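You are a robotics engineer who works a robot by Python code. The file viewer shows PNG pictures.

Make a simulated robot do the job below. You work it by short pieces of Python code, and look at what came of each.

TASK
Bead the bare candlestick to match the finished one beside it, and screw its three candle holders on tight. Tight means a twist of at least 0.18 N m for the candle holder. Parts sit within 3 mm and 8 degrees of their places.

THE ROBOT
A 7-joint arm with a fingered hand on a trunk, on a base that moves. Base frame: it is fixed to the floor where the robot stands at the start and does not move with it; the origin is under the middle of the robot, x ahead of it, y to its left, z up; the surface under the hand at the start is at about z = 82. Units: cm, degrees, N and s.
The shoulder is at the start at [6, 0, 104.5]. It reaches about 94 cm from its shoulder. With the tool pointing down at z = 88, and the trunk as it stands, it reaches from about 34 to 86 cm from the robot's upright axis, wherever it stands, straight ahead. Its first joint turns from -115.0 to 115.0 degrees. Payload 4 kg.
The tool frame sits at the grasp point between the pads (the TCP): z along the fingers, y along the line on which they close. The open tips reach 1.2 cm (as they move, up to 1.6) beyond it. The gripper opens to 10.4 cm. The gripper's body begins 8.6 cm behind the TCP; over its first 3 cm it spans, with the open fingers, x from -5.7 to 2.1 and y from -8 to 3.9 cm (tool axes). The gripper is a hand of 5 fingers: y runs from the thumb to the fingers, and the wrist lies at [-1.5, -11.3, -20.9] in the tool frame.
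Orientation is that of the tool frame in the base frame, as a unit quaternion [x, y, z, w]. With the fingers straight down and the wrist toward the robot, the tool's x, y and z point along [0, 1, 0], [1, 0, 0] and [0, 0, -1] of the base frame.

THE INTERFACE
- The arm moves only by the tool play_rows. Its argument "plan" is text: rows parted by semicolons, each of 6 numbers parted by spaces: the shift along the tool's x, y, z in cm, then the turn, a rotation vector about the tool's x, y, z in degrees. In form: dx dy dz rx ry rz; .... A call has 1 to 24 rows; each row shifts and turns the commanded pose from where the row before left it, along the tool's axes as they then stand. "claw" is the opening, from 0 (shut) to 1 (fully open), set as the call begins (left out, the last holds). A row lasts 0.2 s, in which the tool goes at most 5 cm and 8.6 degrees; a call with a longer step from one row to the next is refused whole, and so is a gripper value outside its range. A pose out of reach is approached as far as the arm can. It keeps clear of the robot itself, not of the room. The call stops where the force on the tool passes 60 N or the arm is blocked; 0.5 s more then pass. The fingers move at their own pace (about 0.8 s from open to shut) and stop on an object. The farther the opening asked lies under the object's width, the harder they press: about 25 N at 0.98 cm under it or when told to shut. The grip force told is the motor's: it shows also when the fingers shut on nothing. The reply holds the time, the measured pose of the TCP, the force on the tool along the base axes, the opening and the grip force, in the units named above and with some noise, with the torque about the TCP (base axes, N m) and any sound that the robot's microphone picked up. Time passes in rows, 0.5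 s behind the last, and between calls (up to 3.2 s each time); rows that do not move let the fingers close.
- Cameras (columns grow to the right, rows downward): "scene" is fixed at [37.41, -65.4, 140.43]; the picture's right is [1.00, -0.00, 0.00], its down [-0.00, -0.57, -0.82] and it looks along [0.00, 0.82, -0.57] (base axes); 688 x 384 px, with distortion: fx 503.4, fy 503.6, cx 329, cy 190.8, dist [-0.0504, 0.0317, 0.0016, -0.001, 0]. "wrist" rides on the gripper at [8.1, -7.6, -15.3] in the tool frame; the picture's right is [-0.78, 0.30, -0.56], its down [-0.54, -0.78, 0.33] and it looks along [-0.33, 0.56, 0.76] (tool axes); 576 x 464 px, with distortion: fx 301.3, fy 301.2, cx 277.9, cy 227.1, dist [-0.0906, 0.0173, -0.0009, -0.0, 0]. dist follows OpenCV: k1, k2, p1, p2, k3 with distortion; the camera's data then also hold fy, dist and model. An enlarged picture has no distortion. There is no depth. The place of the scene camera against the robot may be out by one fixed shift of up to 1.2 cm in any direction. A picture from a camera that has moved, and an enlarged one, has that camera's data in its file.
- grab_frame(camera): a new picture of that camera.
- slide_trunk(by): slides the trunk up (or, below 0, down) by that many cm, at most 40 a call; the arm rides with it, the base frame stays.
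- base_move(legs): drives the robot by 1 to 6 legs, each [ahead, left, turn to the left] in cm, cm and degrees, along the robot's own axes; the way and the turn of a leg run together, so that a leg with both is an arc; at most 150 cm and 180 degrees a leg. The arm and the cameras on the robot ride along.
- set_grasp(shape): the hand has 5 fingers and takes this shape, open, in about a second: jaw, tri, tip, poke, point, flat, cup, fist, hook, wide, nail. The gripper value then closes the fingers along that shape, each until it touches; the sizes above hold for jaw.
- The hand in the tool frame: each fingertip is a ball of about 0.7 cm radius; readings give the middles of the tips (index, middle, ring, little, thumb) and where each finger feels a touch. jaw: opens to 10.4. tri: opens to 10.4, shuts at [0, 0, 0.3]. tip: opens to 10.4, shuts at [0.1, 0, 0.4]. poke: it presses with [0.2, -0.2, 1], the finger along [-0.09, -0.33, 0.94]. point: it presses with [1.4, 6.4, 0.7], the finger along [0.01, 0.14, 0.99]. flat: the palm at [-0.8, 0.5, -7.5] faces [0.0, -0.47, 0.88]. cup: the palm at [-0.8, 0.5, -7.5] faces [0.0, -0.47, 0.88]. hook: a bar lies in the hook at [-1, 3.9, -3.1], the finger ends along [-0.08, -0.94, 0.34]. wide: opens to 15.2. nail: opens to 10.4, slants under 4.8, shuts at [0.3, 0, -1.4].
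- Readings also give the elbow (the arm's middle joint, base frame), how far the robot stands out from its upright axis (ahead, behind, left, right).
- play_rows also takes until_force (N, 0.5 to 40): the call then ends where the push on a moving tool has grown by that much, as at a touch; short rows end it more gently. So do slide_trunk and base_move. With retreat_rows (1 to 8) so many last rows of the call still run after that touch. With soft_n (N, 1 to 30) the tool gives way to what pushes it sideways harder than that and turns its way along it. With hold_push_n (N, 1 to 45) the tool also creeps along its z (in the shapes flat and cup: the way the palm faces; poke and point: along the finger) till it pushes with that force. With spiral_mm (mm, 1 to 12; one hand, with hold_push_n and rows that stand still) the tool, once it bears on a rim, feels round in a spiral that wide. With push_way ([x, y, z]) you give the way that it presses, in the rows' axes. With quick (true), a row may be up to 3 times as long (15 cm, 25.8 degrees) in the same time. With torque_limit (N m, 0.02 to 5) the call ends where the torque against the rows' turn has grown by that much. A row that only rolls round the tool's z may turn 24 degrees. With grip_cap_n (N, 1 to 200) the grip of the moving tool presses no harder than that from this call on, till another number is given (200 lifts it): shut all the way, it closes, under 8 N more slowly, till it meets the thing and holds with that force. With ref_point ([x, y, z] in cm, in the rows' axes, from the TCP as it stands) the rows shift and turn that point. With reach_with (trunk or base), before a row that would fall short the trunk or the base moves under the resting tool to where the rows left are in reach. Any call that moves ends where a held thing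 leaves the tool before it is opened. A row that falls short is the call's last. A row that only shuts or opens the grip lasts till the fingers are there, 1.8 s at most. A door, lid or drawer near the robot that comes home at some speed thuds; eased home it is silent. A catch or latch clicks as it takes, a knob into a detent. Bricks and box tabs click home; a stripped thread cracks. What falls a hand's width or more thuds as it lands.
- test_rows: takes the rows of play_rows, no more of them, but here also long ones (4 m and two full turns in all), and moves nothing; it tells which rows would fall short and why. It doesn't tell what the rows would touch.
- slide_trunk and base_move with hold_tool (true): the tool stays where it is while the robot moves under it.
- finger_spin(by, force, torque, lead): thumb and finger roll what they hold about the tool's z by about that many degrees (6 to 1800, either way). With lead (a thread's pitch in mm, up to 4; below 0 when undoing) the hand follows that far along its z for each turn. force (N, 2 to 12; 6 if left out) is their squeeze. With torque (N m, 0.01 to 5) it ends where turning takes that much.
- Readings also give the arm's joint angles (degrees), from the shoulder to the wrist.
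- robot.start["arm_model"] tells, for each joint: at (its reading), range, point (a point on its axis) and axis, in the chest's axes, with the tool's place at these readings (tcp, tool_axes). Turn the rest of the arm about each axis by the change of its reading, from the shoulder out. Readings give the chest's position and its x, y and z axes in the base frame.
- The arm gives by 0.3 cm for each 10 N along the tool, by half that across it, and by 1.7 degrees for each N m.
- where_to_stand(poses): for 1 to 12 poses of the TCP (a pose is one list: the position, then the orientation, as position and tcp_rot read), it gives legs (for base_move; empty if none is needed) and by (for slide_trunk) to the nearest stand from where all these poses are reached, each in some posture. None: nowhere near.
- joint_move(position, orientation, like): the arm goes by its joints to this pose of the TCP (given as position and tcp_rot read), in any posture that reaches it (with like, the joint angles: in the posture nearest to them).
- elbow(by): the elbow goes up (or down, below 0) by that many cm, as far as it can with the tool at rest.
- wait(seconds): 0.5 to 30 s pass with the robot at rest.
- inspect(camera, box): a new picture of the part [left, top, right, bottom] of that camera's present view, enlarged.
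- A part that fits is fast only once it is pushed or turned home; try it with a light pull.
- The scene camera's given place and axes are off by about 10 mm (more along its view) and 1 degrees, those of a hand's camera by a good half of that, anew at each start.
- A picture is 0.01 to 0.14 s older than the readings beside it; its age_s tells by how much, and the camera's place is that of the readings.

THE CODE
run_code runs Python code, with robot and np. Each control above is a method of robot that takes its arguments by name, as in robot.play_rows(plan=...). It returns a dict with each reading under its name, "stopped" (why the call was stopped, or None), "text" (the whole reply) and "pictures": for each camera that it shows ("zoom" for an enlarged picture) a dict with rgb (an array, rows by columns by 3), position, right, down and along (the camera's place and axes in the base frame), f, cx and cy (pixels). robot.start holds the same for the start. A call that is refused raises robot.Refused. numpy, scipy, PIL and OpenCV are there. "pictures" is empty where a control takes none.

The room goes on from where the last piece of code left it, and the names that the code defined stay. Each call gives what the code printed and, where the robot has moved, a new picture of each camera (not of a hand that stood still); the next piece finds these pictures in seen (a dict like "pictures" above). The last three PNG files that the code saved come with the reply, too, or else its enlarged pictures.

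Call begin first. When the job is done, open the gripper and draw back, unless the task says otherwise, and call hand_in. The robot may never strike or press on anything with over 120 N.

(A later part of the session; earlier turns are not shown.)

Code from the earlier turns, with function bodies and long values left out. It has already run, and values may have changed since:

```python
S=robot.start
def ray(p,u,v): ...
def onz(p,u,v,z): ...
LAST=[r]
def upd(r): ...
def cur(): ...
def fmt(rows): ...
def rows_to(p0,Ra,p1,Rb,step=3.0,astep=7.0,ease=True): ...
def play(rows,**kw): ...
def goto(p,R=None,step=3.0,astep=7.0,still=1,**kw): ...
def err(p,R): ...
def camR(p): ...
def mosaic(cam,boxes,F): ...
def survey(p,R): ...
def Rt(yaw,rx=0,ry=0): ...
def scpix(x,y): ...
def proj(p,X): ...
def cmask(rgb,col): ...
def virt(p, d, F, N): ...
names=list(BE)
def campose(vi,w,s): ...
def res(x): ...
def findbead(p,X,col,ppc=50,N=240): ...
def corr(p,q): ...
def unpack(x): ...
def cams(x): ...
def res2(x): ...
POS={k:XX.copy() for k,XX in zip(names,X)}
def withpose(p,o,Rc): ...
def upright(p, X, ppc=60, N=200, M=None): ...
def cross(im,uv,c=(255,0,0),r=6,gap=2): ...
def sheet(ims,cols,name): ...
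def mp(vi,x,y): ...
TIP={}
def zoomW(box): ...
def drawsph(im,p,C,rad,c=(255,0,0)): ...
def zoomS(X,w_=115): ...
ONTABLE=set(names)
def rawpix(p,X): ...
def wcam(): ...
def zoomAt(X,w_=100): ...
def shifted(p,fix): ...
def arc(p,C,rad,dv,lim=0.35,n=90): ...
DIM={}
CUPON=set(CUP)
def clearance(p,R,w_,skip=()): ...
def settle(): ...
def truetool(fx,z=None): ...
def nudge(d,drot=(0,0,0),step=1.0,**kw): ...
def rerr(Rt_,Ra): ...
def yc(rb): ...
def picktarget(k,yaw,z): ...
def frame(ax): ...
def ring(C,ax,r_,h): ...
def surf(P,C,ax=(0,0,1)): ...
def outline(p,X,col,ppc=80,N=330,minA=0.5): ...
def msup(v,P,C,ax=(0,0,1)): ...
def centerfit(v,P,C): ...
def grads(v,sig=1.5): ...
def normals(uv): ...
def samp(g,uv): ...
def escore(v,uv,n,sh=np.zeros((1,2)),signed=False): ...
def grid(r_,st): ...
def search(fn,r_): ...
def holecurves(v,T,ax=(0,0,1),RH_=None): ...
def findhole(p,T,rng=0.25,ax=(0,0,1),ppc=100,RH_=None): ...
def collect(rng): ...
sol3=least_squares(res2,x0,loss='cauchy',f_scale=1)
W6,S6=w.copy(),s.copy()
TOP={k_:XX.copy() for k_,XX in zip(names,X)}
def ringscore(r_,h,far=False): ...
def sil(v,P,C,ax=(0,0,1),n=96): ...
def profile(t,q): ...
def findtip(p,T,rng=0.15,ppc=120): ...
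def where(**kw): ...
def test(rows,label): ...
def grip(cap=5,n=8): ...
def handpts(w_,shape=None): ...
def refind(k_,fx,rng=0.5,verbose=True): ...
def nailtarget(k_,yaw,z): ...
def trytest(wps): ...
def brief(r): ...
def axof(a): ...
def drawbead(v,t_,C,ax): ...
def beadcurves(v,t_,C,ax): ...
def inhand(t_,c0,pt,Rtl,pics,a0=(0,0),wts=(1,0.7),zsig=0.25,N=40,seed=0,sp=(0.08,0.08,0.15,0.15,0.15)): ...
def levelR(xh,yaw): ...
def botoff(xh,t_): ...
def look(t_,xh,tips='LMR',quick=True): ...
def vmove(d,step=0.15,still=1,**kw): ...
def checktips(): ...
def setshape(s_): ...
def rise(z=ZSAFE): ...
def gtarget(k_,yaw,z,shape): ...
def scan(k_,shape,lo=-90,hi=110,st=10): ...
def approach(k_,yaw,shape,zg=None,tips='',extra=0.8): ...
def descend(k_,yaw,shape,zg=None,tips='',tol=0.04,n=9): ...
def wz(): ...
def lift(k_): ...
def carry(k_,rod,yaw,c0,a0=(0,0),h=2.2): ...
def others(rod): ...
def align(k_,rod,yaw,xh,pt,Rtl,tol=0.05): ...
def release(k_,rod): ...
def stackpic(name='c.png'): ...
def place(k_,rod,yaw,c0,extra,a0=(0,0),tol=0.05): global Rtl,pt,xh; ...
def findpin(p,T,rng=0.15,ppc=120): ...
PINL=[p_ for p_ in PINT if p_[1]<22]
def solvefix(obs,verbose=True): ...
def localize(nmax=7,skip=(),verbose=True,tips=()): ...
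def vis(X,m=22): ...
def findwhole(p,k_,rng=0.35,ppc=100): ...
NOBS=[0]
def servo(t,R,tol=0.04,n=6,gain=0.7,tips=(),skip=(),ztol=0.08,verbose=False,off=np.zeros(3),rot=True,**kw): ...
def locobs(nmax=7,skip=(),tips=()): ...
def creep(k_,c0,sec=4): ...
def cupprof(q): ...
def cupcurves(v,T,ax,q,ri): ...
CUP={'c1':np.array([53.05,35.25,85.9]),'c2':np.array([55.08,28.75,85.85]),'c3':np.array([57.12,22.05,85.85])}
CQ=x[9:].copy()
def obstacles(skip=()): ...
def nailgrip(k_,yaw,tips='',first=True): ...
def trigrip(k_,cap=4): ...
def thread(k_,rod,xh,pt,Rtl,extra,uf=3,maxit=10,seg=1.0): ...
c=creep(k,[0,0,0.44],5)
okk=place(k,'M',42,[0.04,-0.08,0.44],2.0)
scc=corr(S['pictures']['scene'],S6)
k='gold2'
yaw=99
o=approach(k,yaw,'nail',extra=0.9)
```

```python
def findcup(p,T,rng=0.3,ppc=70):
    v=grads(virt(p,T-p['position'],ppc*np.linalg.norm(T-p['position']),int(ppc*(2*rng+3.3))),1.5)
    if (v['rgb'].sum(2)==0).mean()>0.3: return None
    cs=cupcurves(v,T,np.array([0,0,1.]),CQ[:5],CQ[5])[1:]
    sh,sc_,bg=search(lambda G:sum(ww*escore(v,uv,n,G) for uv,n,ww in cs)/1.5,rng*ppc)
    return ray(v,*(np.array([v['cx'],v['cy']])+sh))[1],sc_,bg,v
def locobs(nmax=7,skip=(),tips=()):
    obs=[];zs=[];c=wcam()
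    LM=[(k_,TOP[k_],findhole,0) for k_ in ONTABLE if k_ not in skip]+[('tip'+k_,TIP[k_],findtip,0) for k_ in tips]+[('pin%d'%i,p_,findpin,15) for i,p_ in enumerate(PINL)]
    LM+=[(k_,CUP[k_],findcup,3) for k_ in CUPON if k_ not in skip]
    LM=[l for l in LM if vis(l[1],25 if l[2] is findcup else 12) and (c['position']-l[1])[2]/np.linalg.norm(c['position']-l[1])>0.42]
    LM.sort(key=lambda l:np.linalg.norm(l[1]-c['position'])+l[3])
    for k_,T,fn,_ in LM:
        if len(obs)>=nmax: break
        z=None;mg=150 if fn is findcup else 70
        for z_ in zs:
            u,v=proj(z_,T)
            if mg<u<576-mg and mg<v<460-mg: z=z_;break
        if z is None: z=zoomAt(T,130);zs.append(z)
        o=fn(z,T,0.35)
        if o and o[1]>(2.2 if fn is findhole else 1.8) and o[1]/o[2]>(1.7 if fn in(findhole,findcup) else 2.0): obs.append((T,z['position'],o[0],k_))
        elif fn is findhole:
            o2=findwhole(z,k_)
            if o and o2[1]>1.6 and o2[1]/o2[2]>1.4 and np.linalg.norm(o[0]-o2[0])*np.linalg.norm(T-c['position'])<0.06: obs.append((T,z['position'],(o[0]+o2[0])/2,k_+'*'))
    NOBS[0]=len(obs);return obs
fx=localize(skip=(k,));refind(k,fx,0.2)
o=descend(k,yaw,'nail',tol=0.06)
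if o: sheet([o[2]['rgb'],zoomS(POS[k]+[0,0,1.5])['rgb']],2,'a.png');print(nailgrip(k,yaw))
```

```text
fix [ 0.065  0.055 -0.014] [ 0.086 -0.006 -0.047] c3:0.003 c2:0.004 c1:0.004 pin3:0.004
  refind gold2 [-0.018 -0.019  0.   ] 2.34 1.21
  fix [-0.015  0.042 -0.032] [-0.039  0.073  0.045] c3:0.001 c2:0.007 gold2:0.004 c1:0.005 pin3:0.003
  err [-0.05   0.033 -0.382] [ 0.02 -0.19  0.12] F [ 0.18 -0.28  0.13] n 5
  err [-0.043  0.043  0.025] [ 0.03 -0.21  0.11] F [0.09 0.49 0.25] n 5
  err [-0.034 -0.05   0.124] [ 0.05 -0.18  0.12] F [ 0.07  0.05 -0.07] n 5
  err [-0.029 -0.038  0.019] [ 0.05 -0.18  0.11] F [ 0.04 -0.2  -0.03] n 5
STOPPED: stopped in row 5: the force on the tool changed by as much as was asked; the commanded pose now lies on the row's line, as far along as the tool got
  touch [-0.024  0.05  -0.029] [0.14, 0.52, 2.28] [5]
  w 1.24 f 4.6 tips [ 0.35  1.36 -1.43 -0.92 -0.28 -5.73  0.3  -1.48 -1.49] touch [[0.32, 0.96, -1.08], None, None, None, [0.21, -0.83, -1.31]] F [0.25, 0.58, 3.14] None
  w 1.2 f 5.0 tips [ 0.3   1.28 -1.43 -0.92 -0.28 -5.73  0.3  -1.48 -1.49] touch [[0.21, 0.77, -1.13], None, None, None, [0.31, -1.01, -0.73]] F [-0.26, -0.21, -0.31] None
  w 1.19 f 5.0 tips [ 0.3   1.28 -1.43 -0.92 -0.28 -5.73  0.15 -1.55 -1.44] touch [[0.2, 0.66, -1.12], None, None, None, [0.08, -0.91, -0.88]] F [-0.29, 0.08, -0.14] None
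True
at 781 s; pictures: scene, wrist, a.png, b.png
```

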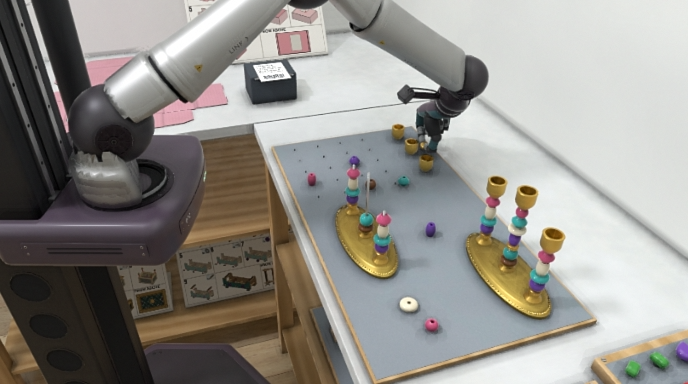

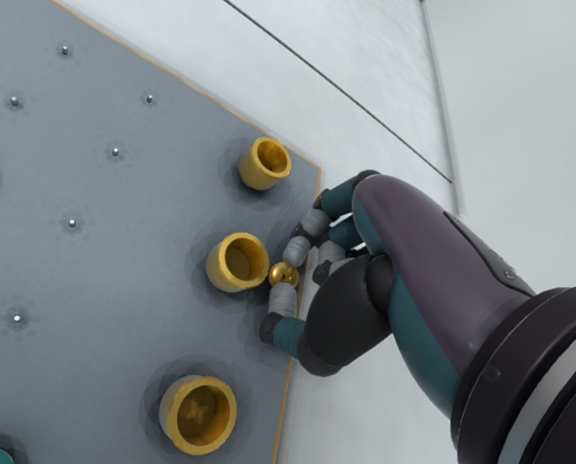

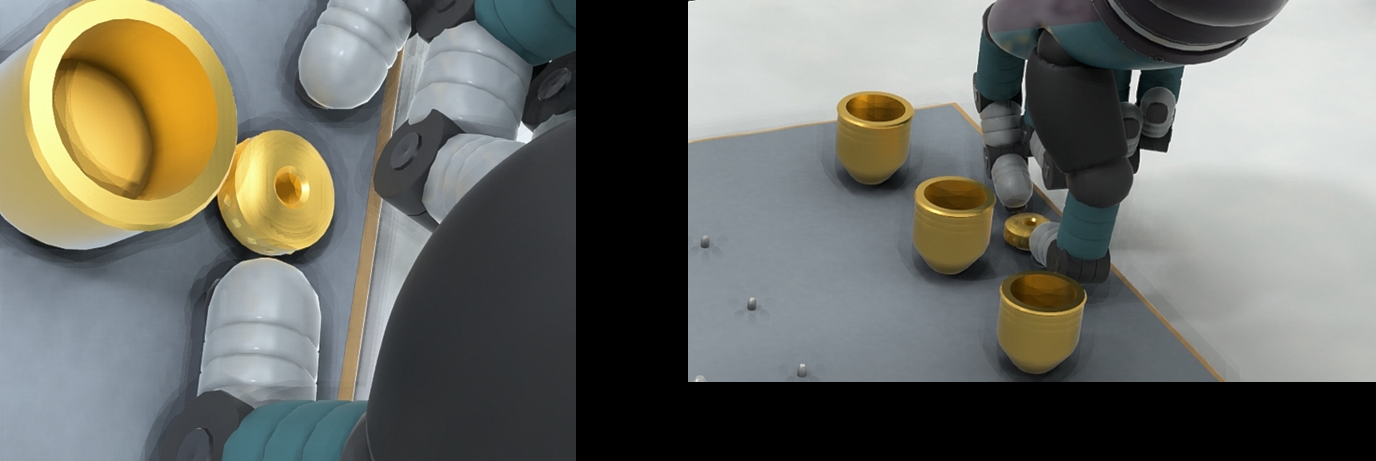

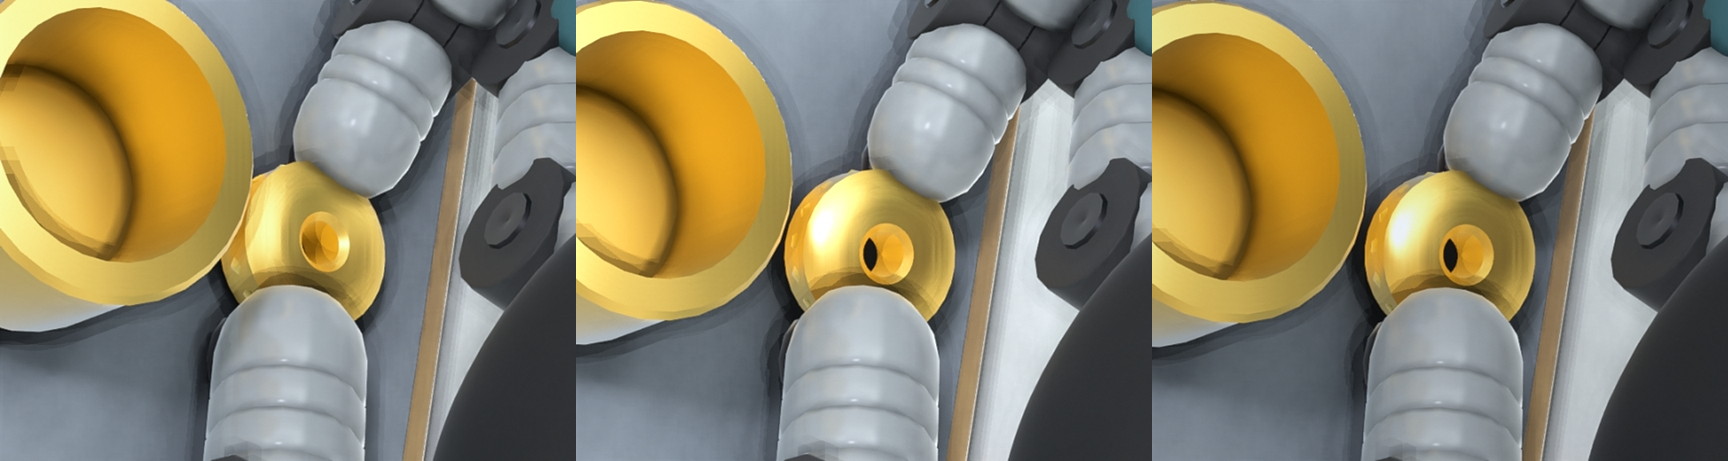

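```python
okk=place(k,'M',42,[0.24,-0.1,-0.79],0.45,a0=(0.1,-0.24));print(okk)
```

```text
w 1.19 f 4.2 tips [ 0.3   1.28 -1.43 -0.92 -0.28 -5.73  0.15 -1.55 -1.44] touch [[0.19, 0.69, -1.15], None, None, None, [0.07, -0.9, -0.89]] F [0.24, 0.18, -0.12] None
  in hand: centre [ 0.199 -0.071 -0.845] tilt deg [  6.2 -15.7] score 10.58
  bottom [43.801 -0.058 98.817] axis [-15.6  -5.6]
  in hand: centre [ 0.244 -0.048 -0.797] tilt deg [  5.7 -13.4] score 10.07
  bottom [43.605  0.266 97.846] axis [2.3 1.2]
  fix [0.007 0.05  0.076] [ 0.094  0.082 -0.007] tipL:0.007 xpink:0.008 xbrown:0.004 tealB:0.003 ivoryD:0.004 xpurple:0.005 pinkR:0.004
  err [ 0.106  0.022 -0.12 ] [ 0.1   0.09 -0.11] F [-0.24 -0.04 -0.52] n 7
  err [ 0.005  0.066 -0.059] [ 0.1   0.08 -0.11] F [ 0.39 -0.26 -0.24] n 7
  err [ 0.011 -0.05  -0.04 ] [ 0.1   0.06 -0.12] F [ 0.1   0.14 -0.03] n 7
  err [ 0.013 -0.006  0.02 ] [ 0.09  0.08 -0.1 ] F [-0.22 -0.23 -0.06] n 7
  depth 0.72 off [ 0.021 -0.038] F [1.16 0.69 0.67] w 1.13 5.3 [7]
  depth 1.27 off [0.01  0.005] F [1.43 0.52 0.18] w 1.13 5.3 [7]
  in hand: centre [ 0.234 -0.092 -0.807] tilt deg [  7.7 -16.4] score 9.29
  bottom [43.534  0.076 95.097] axis [-3.5 -0.5]
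  final depth 1.25 of 0.80 off [ 0.012 -0.026]
True
at 803 s; pictures: scene, wrist, b.png, a.png
```

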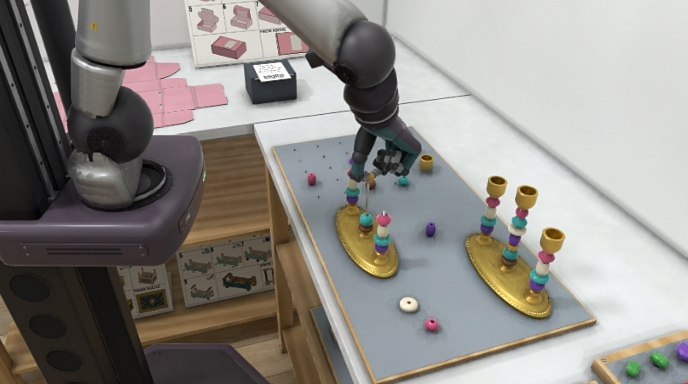

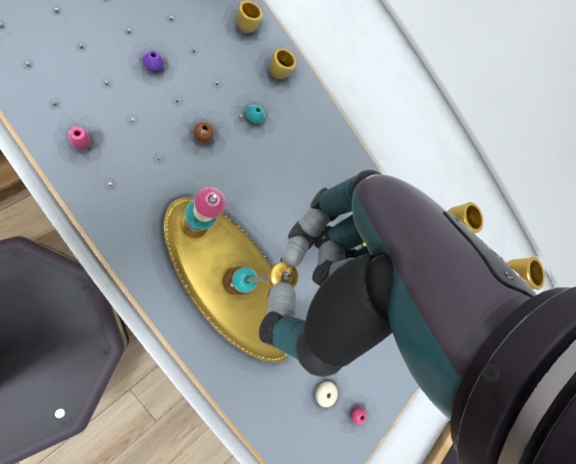

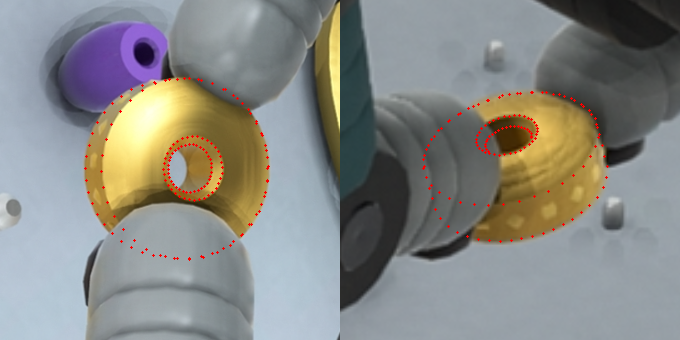

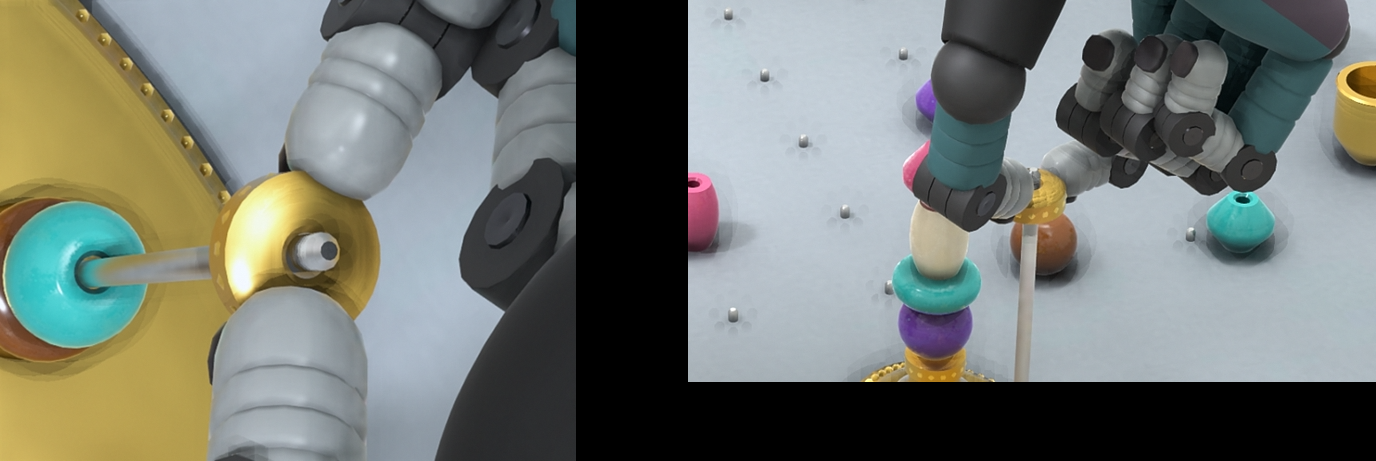

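```python
release(k,'M');stackpic()
k='purpleBar';out=scan(k,'tri',40,110)
yaw=max(out,key=lambda o:o[1])[0];print(yaw)
o=approach(k,yaw,'tri',zg=84.28,extra=0.8)
if o: print(LAST[0]['joint angles']);o=descend(k,yaw,'tri',zg=84.28,tol=0.05)
if o: sheet([o[2]['rgb'],zoomS(POS[k]+[0,0,1.5])['rgb']],2,'a.png')
if o and np.hypot(*(o[0]-picktarget(k,yaw,84.1))[:2])<0.06: print(trigrip(k))
```

```text
purpleBar tri 40:0.5(modL) 50:1.0(modL) 60:1.4(modL) 70:1.5(modL) 80:1.4(modL) 90:1.0(modL) 100:0.3(modL) 110:-0.5(modL)
70
clearance (1.5, 'modL')
  fix [-0.066  0.034 -0.03 ] [ 0.022 -0.078 -0.038] xbrown:0.002 tealB:0.001 xpurple:0.003 c3:0.001 c2:0.003 pin6:0.005 pin1:0.004
  refind purpleBar [-0.002 -0.007  0.   ] 2.63 0.94
  fix [-0.063  0.032 -0.037] [ 0.018 -0.058 -0.038] purpleBar:0.001 xbrown:0.004 tealB:0.000 xpurple:0.001 c3:0.002 c2:0.003 pin6:0.003
  err [0.144 0.162 0.126] [-0.09  0.01 -0.29] F [-0.01  0.07 -0.44] n 7
  err [-0.049  0.017 -0.012] [-0.09  0.   -0.28] F [-0.13  0.1   0.32] n 7
[0.7, 37.9, -15.6, 94.8, 57.1, 59.4, -118.8]
  fix [-0.032 -0.136 -0.006] [ 0.014 -0.208  0.027] purpleBar:0.003 xbrown:0.002 tealB:0.003 c3:0.004 pin6:0.005 pin2:0.006 pin3:0.007
  err [-0.104  0.061 -0.243] [-0.06  0.05 -0.28] F [ 0.01  0.11 -0.26] n 7
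  err [0.006 0.021 0.027] [-0.07  0.06 -0.28] F [ 0.17  0.27 -0.09] n 7
  w 0.97 f 4.5 tips [ 0.92  1.09  0.35 -0.88  1.03  0.4   0.05 -1.43  0.33] touch [[0.59, 0.68, 0.36], [-0.66, 0.53, 0.38], None, None, [0.06, -0.81, 0.27]] F [0.06, -0.04, 0.21] None
  w 0.83 f 3.3 tips [ 0.92  1.09  0.35 -0.89  1.14  0.38  0.05 -1.43  0.33] touch [[0.67, 0.74, 0.42], [-0.63, 0.61, 0.47], None, None, [-0.01, -0.78, 0.3]] F [-0.55, 0.03, -0.12] None
  w 0.83 f 2.8 tips [ 0.92  1.09  0.35 -0.89  1.14  0.38  0.05 -1.43  0.33] touch [[0.56, 0.71, 0.42], [-0.56, 0.57, 0.42], None, None, [-0.01, -0.8, 0.3]] F [0.06, 0.11, 0.01] None
True
at 824 s; pictures: scene, wrist, c.png, a.png, b.png
```

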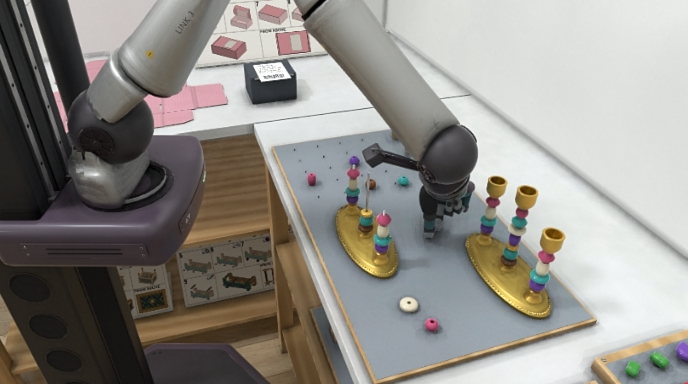

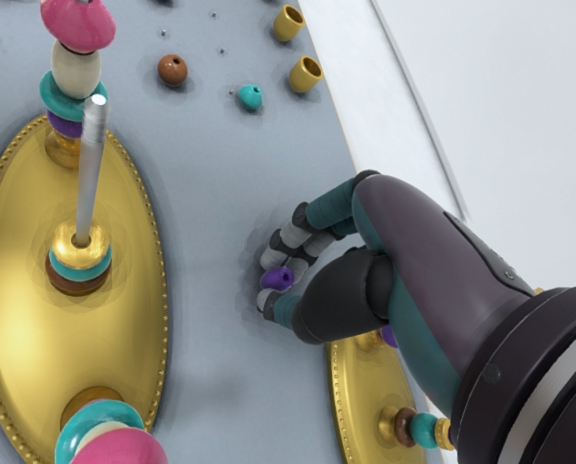

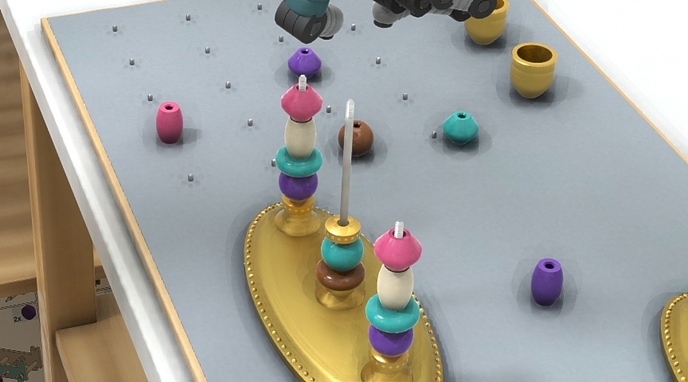

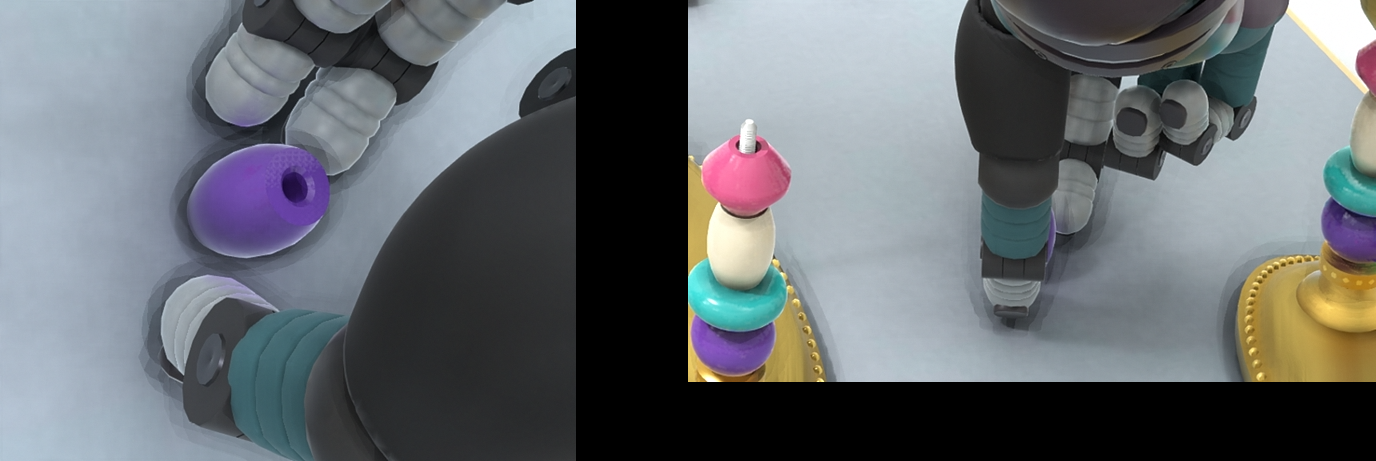

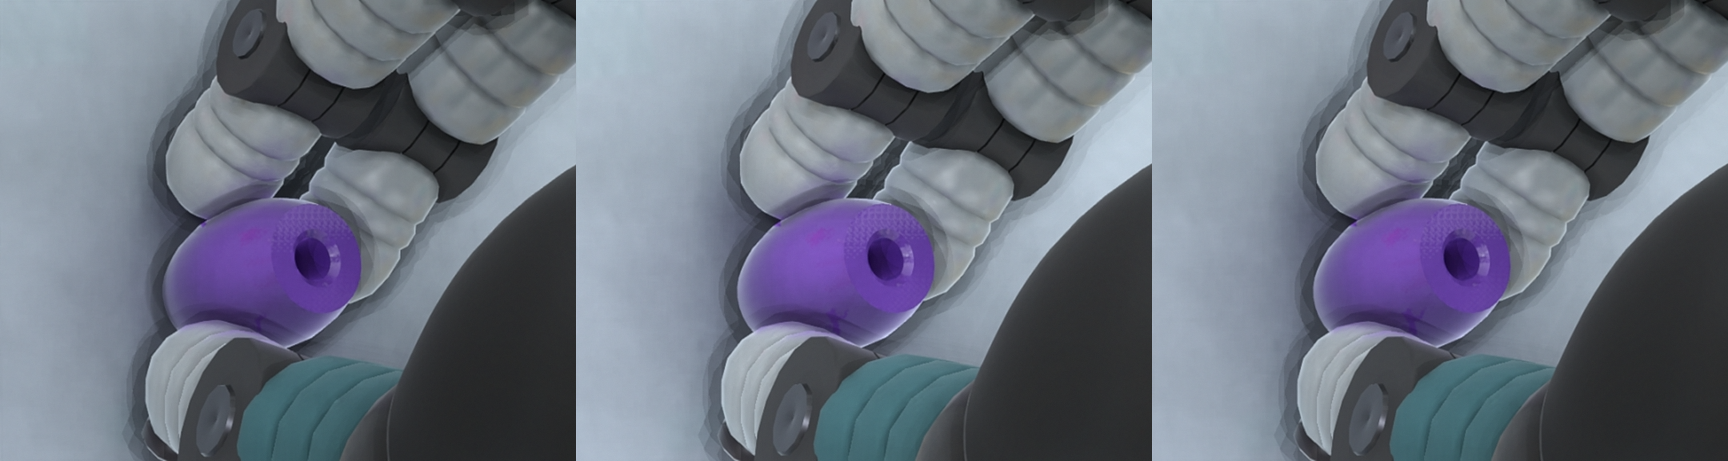

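```python
okk=place(k,'M',42,[0,0.02,0.34],1.5);print(okk)
```

```text
w 0.83 f 2.5 tips [ 0.92  1.09  0.35 -0.89  1.14  0.38  0.05 -1.43  0.33] touch [[0.58, 0.68, 0.38], [-0.62, 0.63, 0.38], None, None, [-0.06, -0.83, 0.24]] F [-0.01, 0.0, 0.25] None
  in hand: centre [-0.012  0.029  0.366] tilt deg [0.4 0. ] score 9.66
  bottom [43.542  0.067 98.406] axis [-0.2  0.3]
  fix [-0.113 -0.092 -0.017] [-0.09   0.082 -0.006] tipL:0.010 tipR:0.005 xpink:0.011 xbrown:0.005 ivoryD:0.003 tealB:0.003 xpurple:0.006
  err [-0.053  0.168 -0.156] [ 0.32  0.15 -0.25] F [ 0.48  0.15 -0.08] n 7
  err [-0.091 -0.015 -0.065] [ 0.32  0.17 -0.26] F [ 0.23  0.06 -0.23] n 7
  err [-0.093 -0.012 -0.063] [ 0.32  0.16 -0.25] F [ 0.14  0.19 -0.08] n 7
  err [ 0.029 -0.063 -0.015] [ 0.32  0.17 -0.26] F [0.2  0.38 0.06] n 7
  err [-0.055 -0.011  0.036] [ 0.32  0.16 -0.25] F [-0.39 -0.2   0.18] n 7
  err [-0.02   0.077  0.015] [ 0.32  0.16 -0.25] F [ 0.46 -0.01 -0.2 ] n 7
  err [0.001 0.02  0.068] [ 0.32  0.16 -0.26] F [ 0.44  0.01 -0.16] n 7
  depth 0.62 off [-0.071 -0.012] F [ 0.62 -0.07  0.18] w 0.83 2.8 [7]
  depth 1.66 off [-0.028  0.023] F [-0.28 -0.33 -0.35] w 0.83 3.4 [7]
  depth 3.27 off [-0.049  0.022] F [ 0.91 -1.3  -0.85] w 1.04 3.1 [7]
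  depth 3.83 off [-0.058 -0.09 ] F [0.17 0.58 0.35] w 0.98 2.8 [7]
  in hand: centre [0.008 0.071 0.327] tilt deg [0.1 0.4] score 8.52
  bottom [43.473  0.056 92.553] axis [0.3 0.3]
  final depth 3.79 of 2.30 off [-0.049 -0.047]
True
at 850 s; pictures: scene, wrist, b.png, a.png
```

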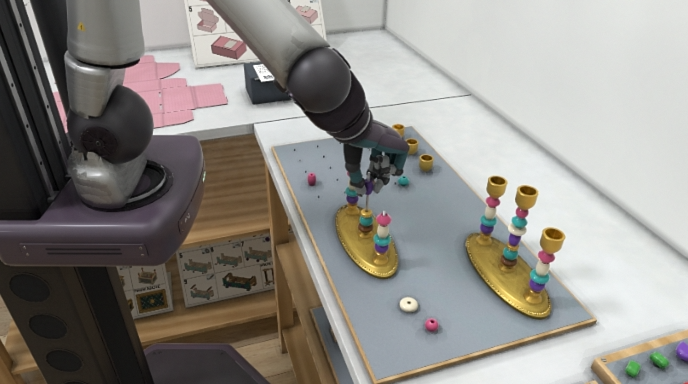

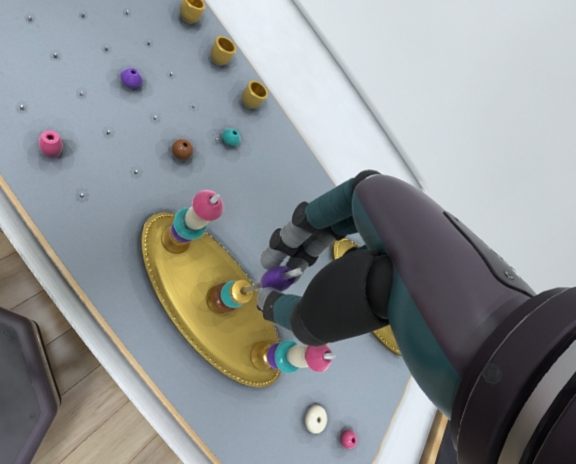

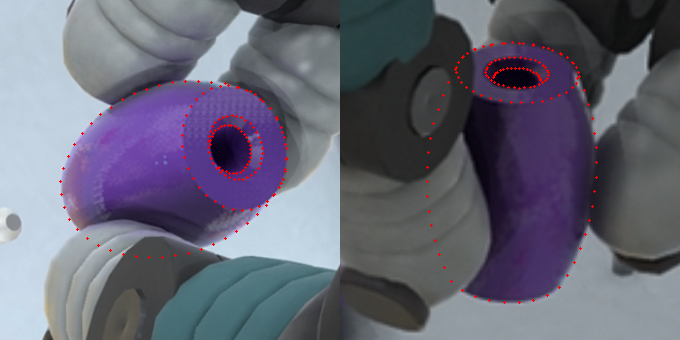

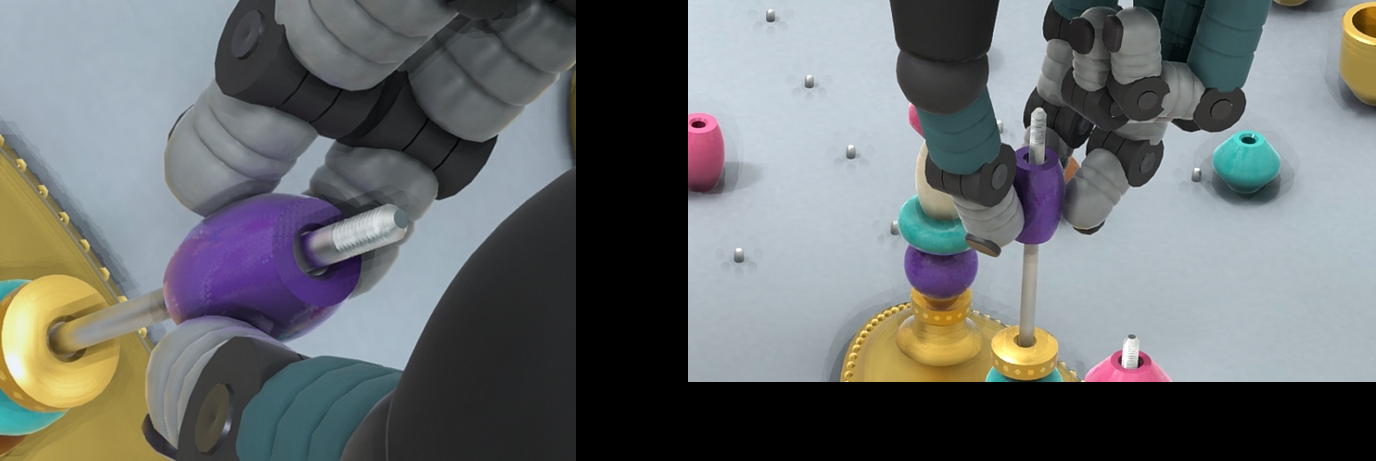

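```python
release(k,'M');stackpic()
k='ivoryD';yaw=65
o=approach(k,yaw,'nail',extra=0.9,tips='LMR')
if o: print(LAST[0]['joint angles']);o=descend(k,yaw,'nail',tol=0.06,tips='R')
if o: sheet([o[2]['rgb'],zoomS(POS[k]+[0,0,1.5])['rgb']],2,'a.png');print(nailgrip(k,yaw,tips='R'))
```

```text
clearance (1.7, 'pinkR')
  fix [0.042 0.152 0.259] [ 0.019  0.022 -0.016] tipR:0.001
  refind ivoryD [0.214 0.236 0.   ] 2.96 0.73
  fix [0.011 0.129 0.324] [ 0.061  0.104 -0.068] tipR:0.003 ivoryD:0.002
  err [ 0.076  0.238 -0.026] [ 0.06 -0.35  0.23] F [ 0.03 -0.09 -0.1 ] n 2
  err [-0.116  0.046  0.049] [ 0.07 -0.26  0.13] F [0.24 0.37 0.22] n 2
  err [ 0.031  0.07  -0.06 ] [-0.08 -0.34  0.12] F [ 0.23 -0.15 -0.47] n 2
[15.3, 42.0, -24.3, 95.0, 57.8, 69.0, -133.4]
  fix [0.04  0.249 0.091] [-0.006  0.001 -0.001] ivoryD:0.001
  err [-0.042 -0.065 -0.087] [ 0.07 -0.24  0.11] F [-0.21 -0.26  0.34] n 1
  NO LANDMARKS
  err [0.017 0.186 0.106] [ 0.   -0.16  0.1 ] F [-0.5  -0.41  0.13] n 0
Traceback (most recent call last):
  File "code82", line 4, in <module>
    if o: print(LAST[0]['joint angles']);o=descend(k,yaw,'nail',tol=0.06,tips='R')
                                           ~~~~~~~^^^^^^^^^^^^^^^^^^^^^^^^^^^^^^^^
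  File "code40", line 33, in descend
    return servo(gtarget(k_,yaw,zg+hov-0.05,shape),yaw,tol=tol,ztol=0.1 if shape=='nail' else 0.06,n=n,tips=tips)
  File "code51", line 30, in servo
    if NOBS[0]==0: raise RuntimeError('no landmarks')
                   ^^^^^^^^^^^^^^^^^^^^^^^^^^^^^^^^^^
RuntimeError: no landmarks
at 868 s; pictures: scene, wrist, c.png
```

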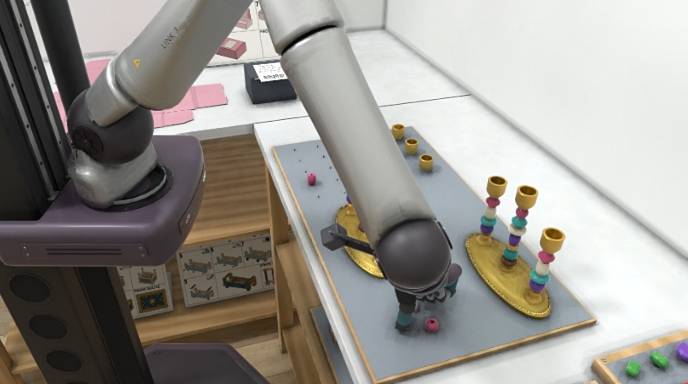

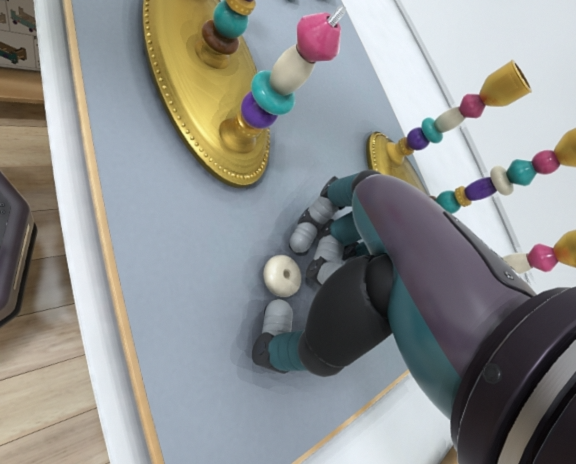

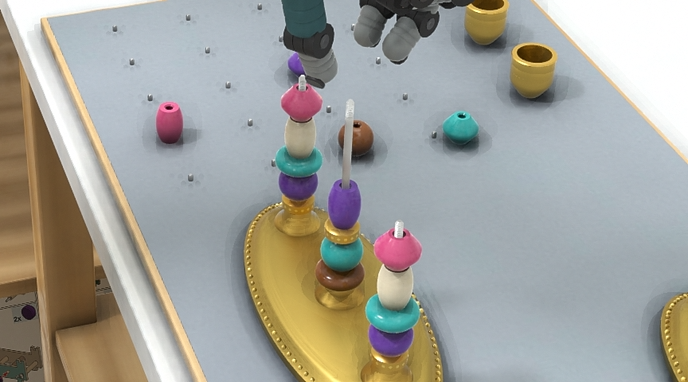

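```python
X3=unpack(sol3.x)[3];TOP[k]=X3[names.index(k)].copy();POS[k]=TOP[k]-[0,0,DIM[k][1]]
z=zoomAt(TOP[k],110);o=findhole(z,TOP[k],0.35);o2=findwhole(z,k);print(o[1:3],o2[1:3],np.linalg.norm(o[0]-o2[0])*18)
o=servo(nailtarget(k,yaw,82.55),yaw,tol=0.06,ztol=0.12,n=6)
sheet([o[2]['rgb'],zoomS(POS[k]+[0,0,1.5])['rgb']],2,'a.png');print(nailgrip(k,yaw))
```

```text
(np.float64(2.6186210847298677), np.float64(0.7775283748303032)) (np.float64(3.5589101912531245), np.float64(1.1730035022642828)) 0.004556030051072033
  fix [-0.042 -0.043 -0.041] [ 0.001 -0.001  0.   ] ivoryD:0.000
  err [-0.156 -0.006  0.147] [ 0.   -0.16  0.1 ] F [0.4  0.   0.09] n 1
  err [-0.052  0.     0.016] [ 0.04 -0.17  0.17] F [-0.12  0.41 -0.27] n 1
STOPPED: stopped in row 6: the force on the tool changed by as much as was asked; the commanded pose now lies on the row's line, as far along as the tool got
  touch [-0.124  0.09   0.056] [-1.05, -0.34, 1.77] [1]
STOPPED: stopped in row 7: the force on the tool changed by as much as was asked; the commanded pose now lies on the row's line, as far along as the tool got
  touch [ 0.013 -0.007  0.027] [0.31, -0.69, 2.28] [1]
  w 1.91 f 4.9 tips [ 0.29  1.62 -1.38 -0.87 -0.3  -5.71  0.26 -1.82 -1.55] touch [[0.26, 1.13, -1.31], None, None, None, [0.34, -1.35, -1.49]] F [0.11, -0.03, 3.13] None
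  w 1.89 f 4.9 tips [ 0.29  1.62 -1.38 -0.87 -0.3  -5.71  0.26 -1.82 -1.55] touch [[0.31, 1.19, -1.32], None, None, None, [0.26, -1.22, -1.18]] F [0.08, -0.24, 0.47] None
  w 1.89 f 5.1 tips [ 0.29  1.62 -1.38 -0.87 -0.3  -5.71  0.26 -1.82 -1.55] touch [[0.25, 1.26, -1.22], None, None, None, [0.28, -1.25, -1.21]] F [0.11, -0.05, -0.19] None
True
at 880 s; pictures: scene, wrist, a.png, b.png
```

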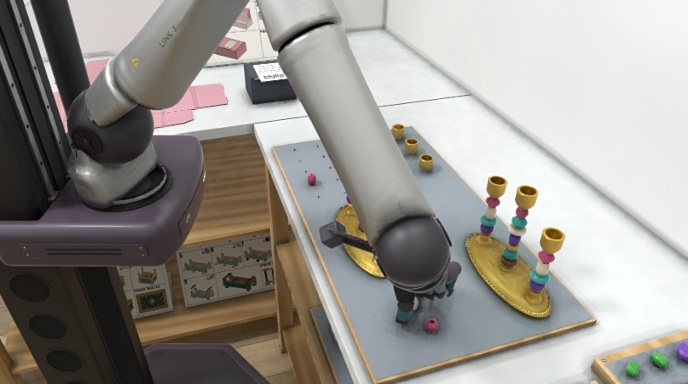

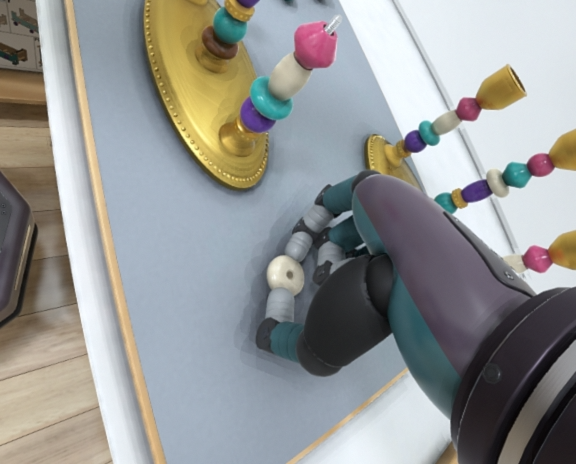

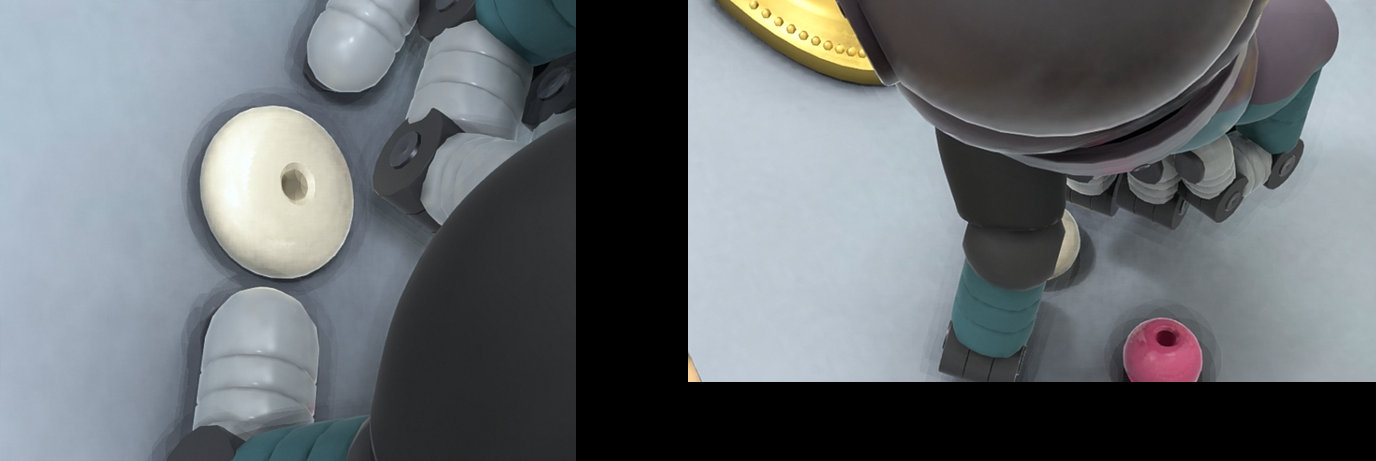

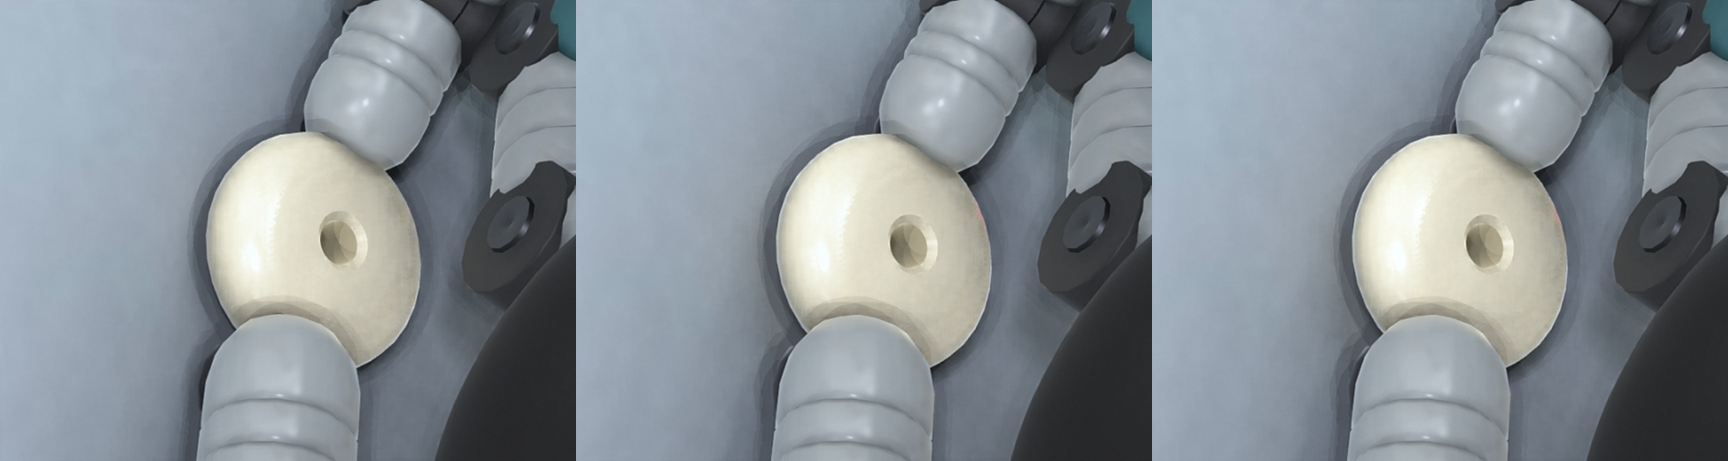

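```python
okk=place(k,'M',42,[0.2,-0.05,-0.95],0.6,a0=(0,-0.03));print(okk)
```

```text
w 1.82 f 5.1 tips [ 0.29  1.72 -1.3  -0.87 -0.3  -5.71  0.28 -1.79 -1.48] touch [[0.42, 1.2, -1.19], None, None, None, [0.34, -1.23, -1.15]] F [0.11, 0.45, -0.01] None
  in hand: centre [ 0.174 -0.028 -0.943] tilt deg [-1.  -0.6] score 8.01
  bottom [43.55   0.016 98.5  ] axis [ 0.3 -1.3]
  fix [0.017 0.002 0.087] [-0.037  0.061  0.019] tipL:0.015 xpink:0.010 xbrown:0.008 tealB:0.005 xpurple:0.002 pinkR:0.004 c3:0.010
  err [ 0.051  0.072 -0.169] [0.24 0.12 0.21] F [ 0.13 -0.28 -0.17] n 7
  err [ 0.003 -0.025 -0.067] [0.24 0.12 0.2 ] F [ 0.04 -0.31 -0.1 ] n 7
  depth 0.69 off [0.02  0.057] F [ 0.58  0.83 -0.02] w 1.72 5.5 [7]
  depth 1.60 off [0.045 0.069] F [-0.09 -0.04 -0.32] w 1.72 5.2 [7]
  in hand: centre [ 0.152 -0.136 -0.879] tilt deg [-0.4 -5.4] score 7.92
  bottom [43.537  0.106 94.683] axis [-4.1 -2.5]
  final depth 1.66 of 1.00 off [0.015 0.003]
True
at 896 s; pictures: scene, wrist, b.png, a.png
```

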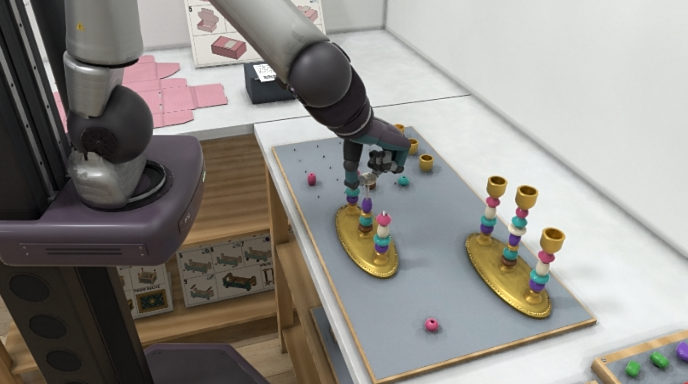

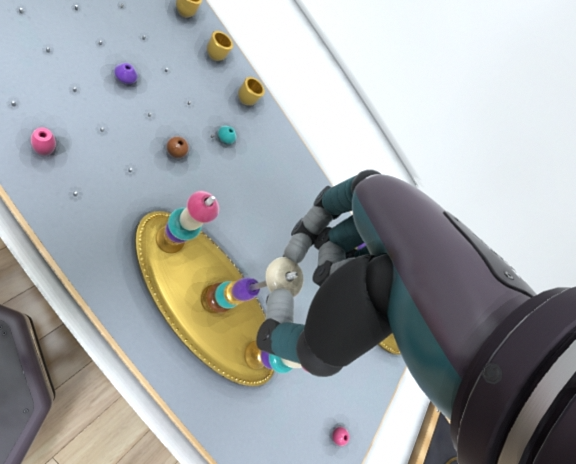

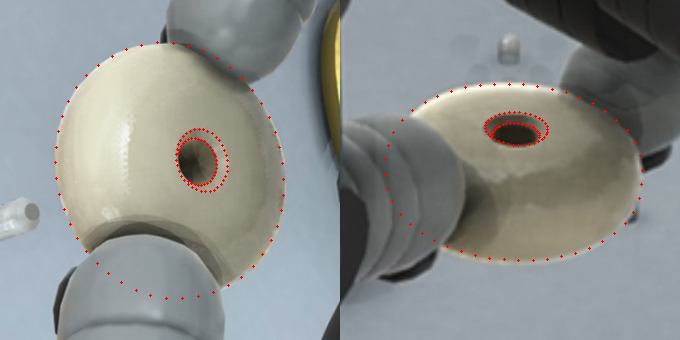

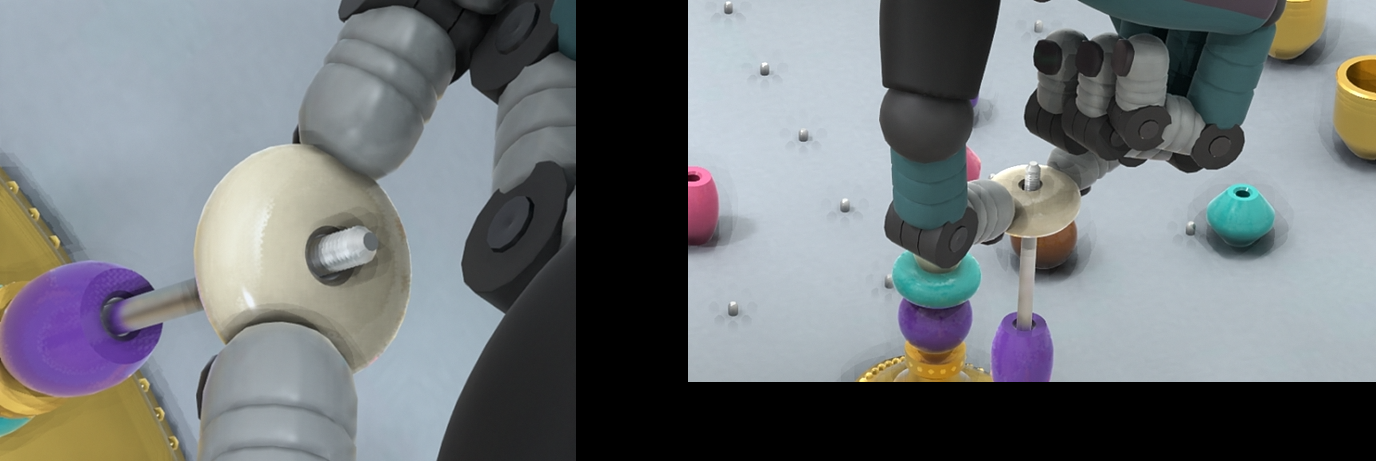

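```python
release(k,'M');stackpic();checktips()
k='tealB';yaw=76
o=approach(k,yaw,'tri',zg=84.12,extra=0.8)
if o: print(LAST[0]['joint angles']);o=descend(k,yaw,'tri',zg=84.12,tol=0.06)
if o: sheet([o[2]['rgb'],zoomS(POS[k]+[0,0,1.5])['rgb']],2,'a.png')
if o and np.hypot(*(o[0]-picktarget(k,yaw,84.1))[:2])<0.07: print(trigrip(k))
```

```text
tip L [-0.021 -0.014  0.   ] 4.63 1.65
  tip M [-0.019 -0.017  0.   ] 2.55 0.82
  tip R [0.469 0.074 0.   ] 1.04 0.57
clearance (1.2, 'pin')
  fix [ 0.009 -0.075  0.008] [ 0.06  -0.057 -0.06 ] xbrown:0.006 xpurple:0.004 c2:0.001 c1:0.001 pin5:0.004 pin1:0.005 pin2:0.005
  refind tealB [0.015 0.004 0.   ] 2.6 1.0
  fix [ 0.    -0.074  0.017] [ 0.023 -0.06  -0.06 ] xbrown:0.007 tealB:0.004 xpurple:0.004 c2:0.003 c1:0.001 pin5:0.005 pin1:0.006
  err [-0.338  0.013  0.061] [0.24 0.13 0.15] F [0.18 0.03 0.32] n 7
  err [-0.026 -0.078  0.142] [0.24 0.13 0.15] F [ 0.12  0.14 -0.18] n 7
[-13.0, 34.7, -8.0, 99.9, 57.9, 47.3, -110.8]
  fix [-0.131  0.023  0.075] [-0.014 -0.027 -0.018] xbrown:0.004 tealB:0.003 xpurple:0.002 c2:0.001 pin5:0.003 c1:0.000 pin1:0.004
  err [-0.068  0.176 -0.228] [0.22 0.13 0.15] F [ 0.25 -0.01 -0.01] n 7
  err [ 0.078  0.101 -0.017] [0.24 0.14 0.16] F [ 0.03 -0.06 -0.13] n 7
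  err [ 0.015 -0.036 -0.002] [0.28 0.13 0.13] F [ 0.   -0.42  1.6 ] n 7
  err [-0.066 -0.021 -0.019] [0.21 0.14 0.16] F [-0.51  0.14  0.  ] n 7
  err [-0.037  0.028 -0.087] [0.22 0.12 0.15] F [ 0.24  0.36 -0.17] n 7
  err [-0.022  0.047 -0.021] [0.24 0.17 0.15] F [0.11 0.09 0.17] n 7
  w 1.41 f 4.0 tips [ 0.91  1.51  0.38 -0.89  1.41  0.38  0.09 -1.58  0.34] touch [[0.6, 1.03, 0.46], [-0.61, 0.9, 0.38], None, None, [0.0, -1.01, 0.27]] F [0.01, -0.19, 0.9] None
  w 1.41 f 4.6 tips [ 0.91  1.51  0.38 -0.89  1.41  0.38  0.09 -1.58  0.34] touch [[0.63, 0.94, 0.39], [-0.65, 0.85, 0.41], None, None, [0.0, -1.05, 0.22]] F [-0.12, -0.22, -0.02] None
  w 1.41 f 4.0 tips [ 0.91  1.51  0.38 -0.89  1.41  0.38  0.09 -1.58  0.34] touch [[0.58, 1.02, 0.37], [-0.58, 0.88, 0.38], None, None, [0.0, -1.04, 0.32]] F [-0.01, 0.01, -0.04] None
True
at 922 s; pictures: scene, wrist, c.png, a.png, b.png
```

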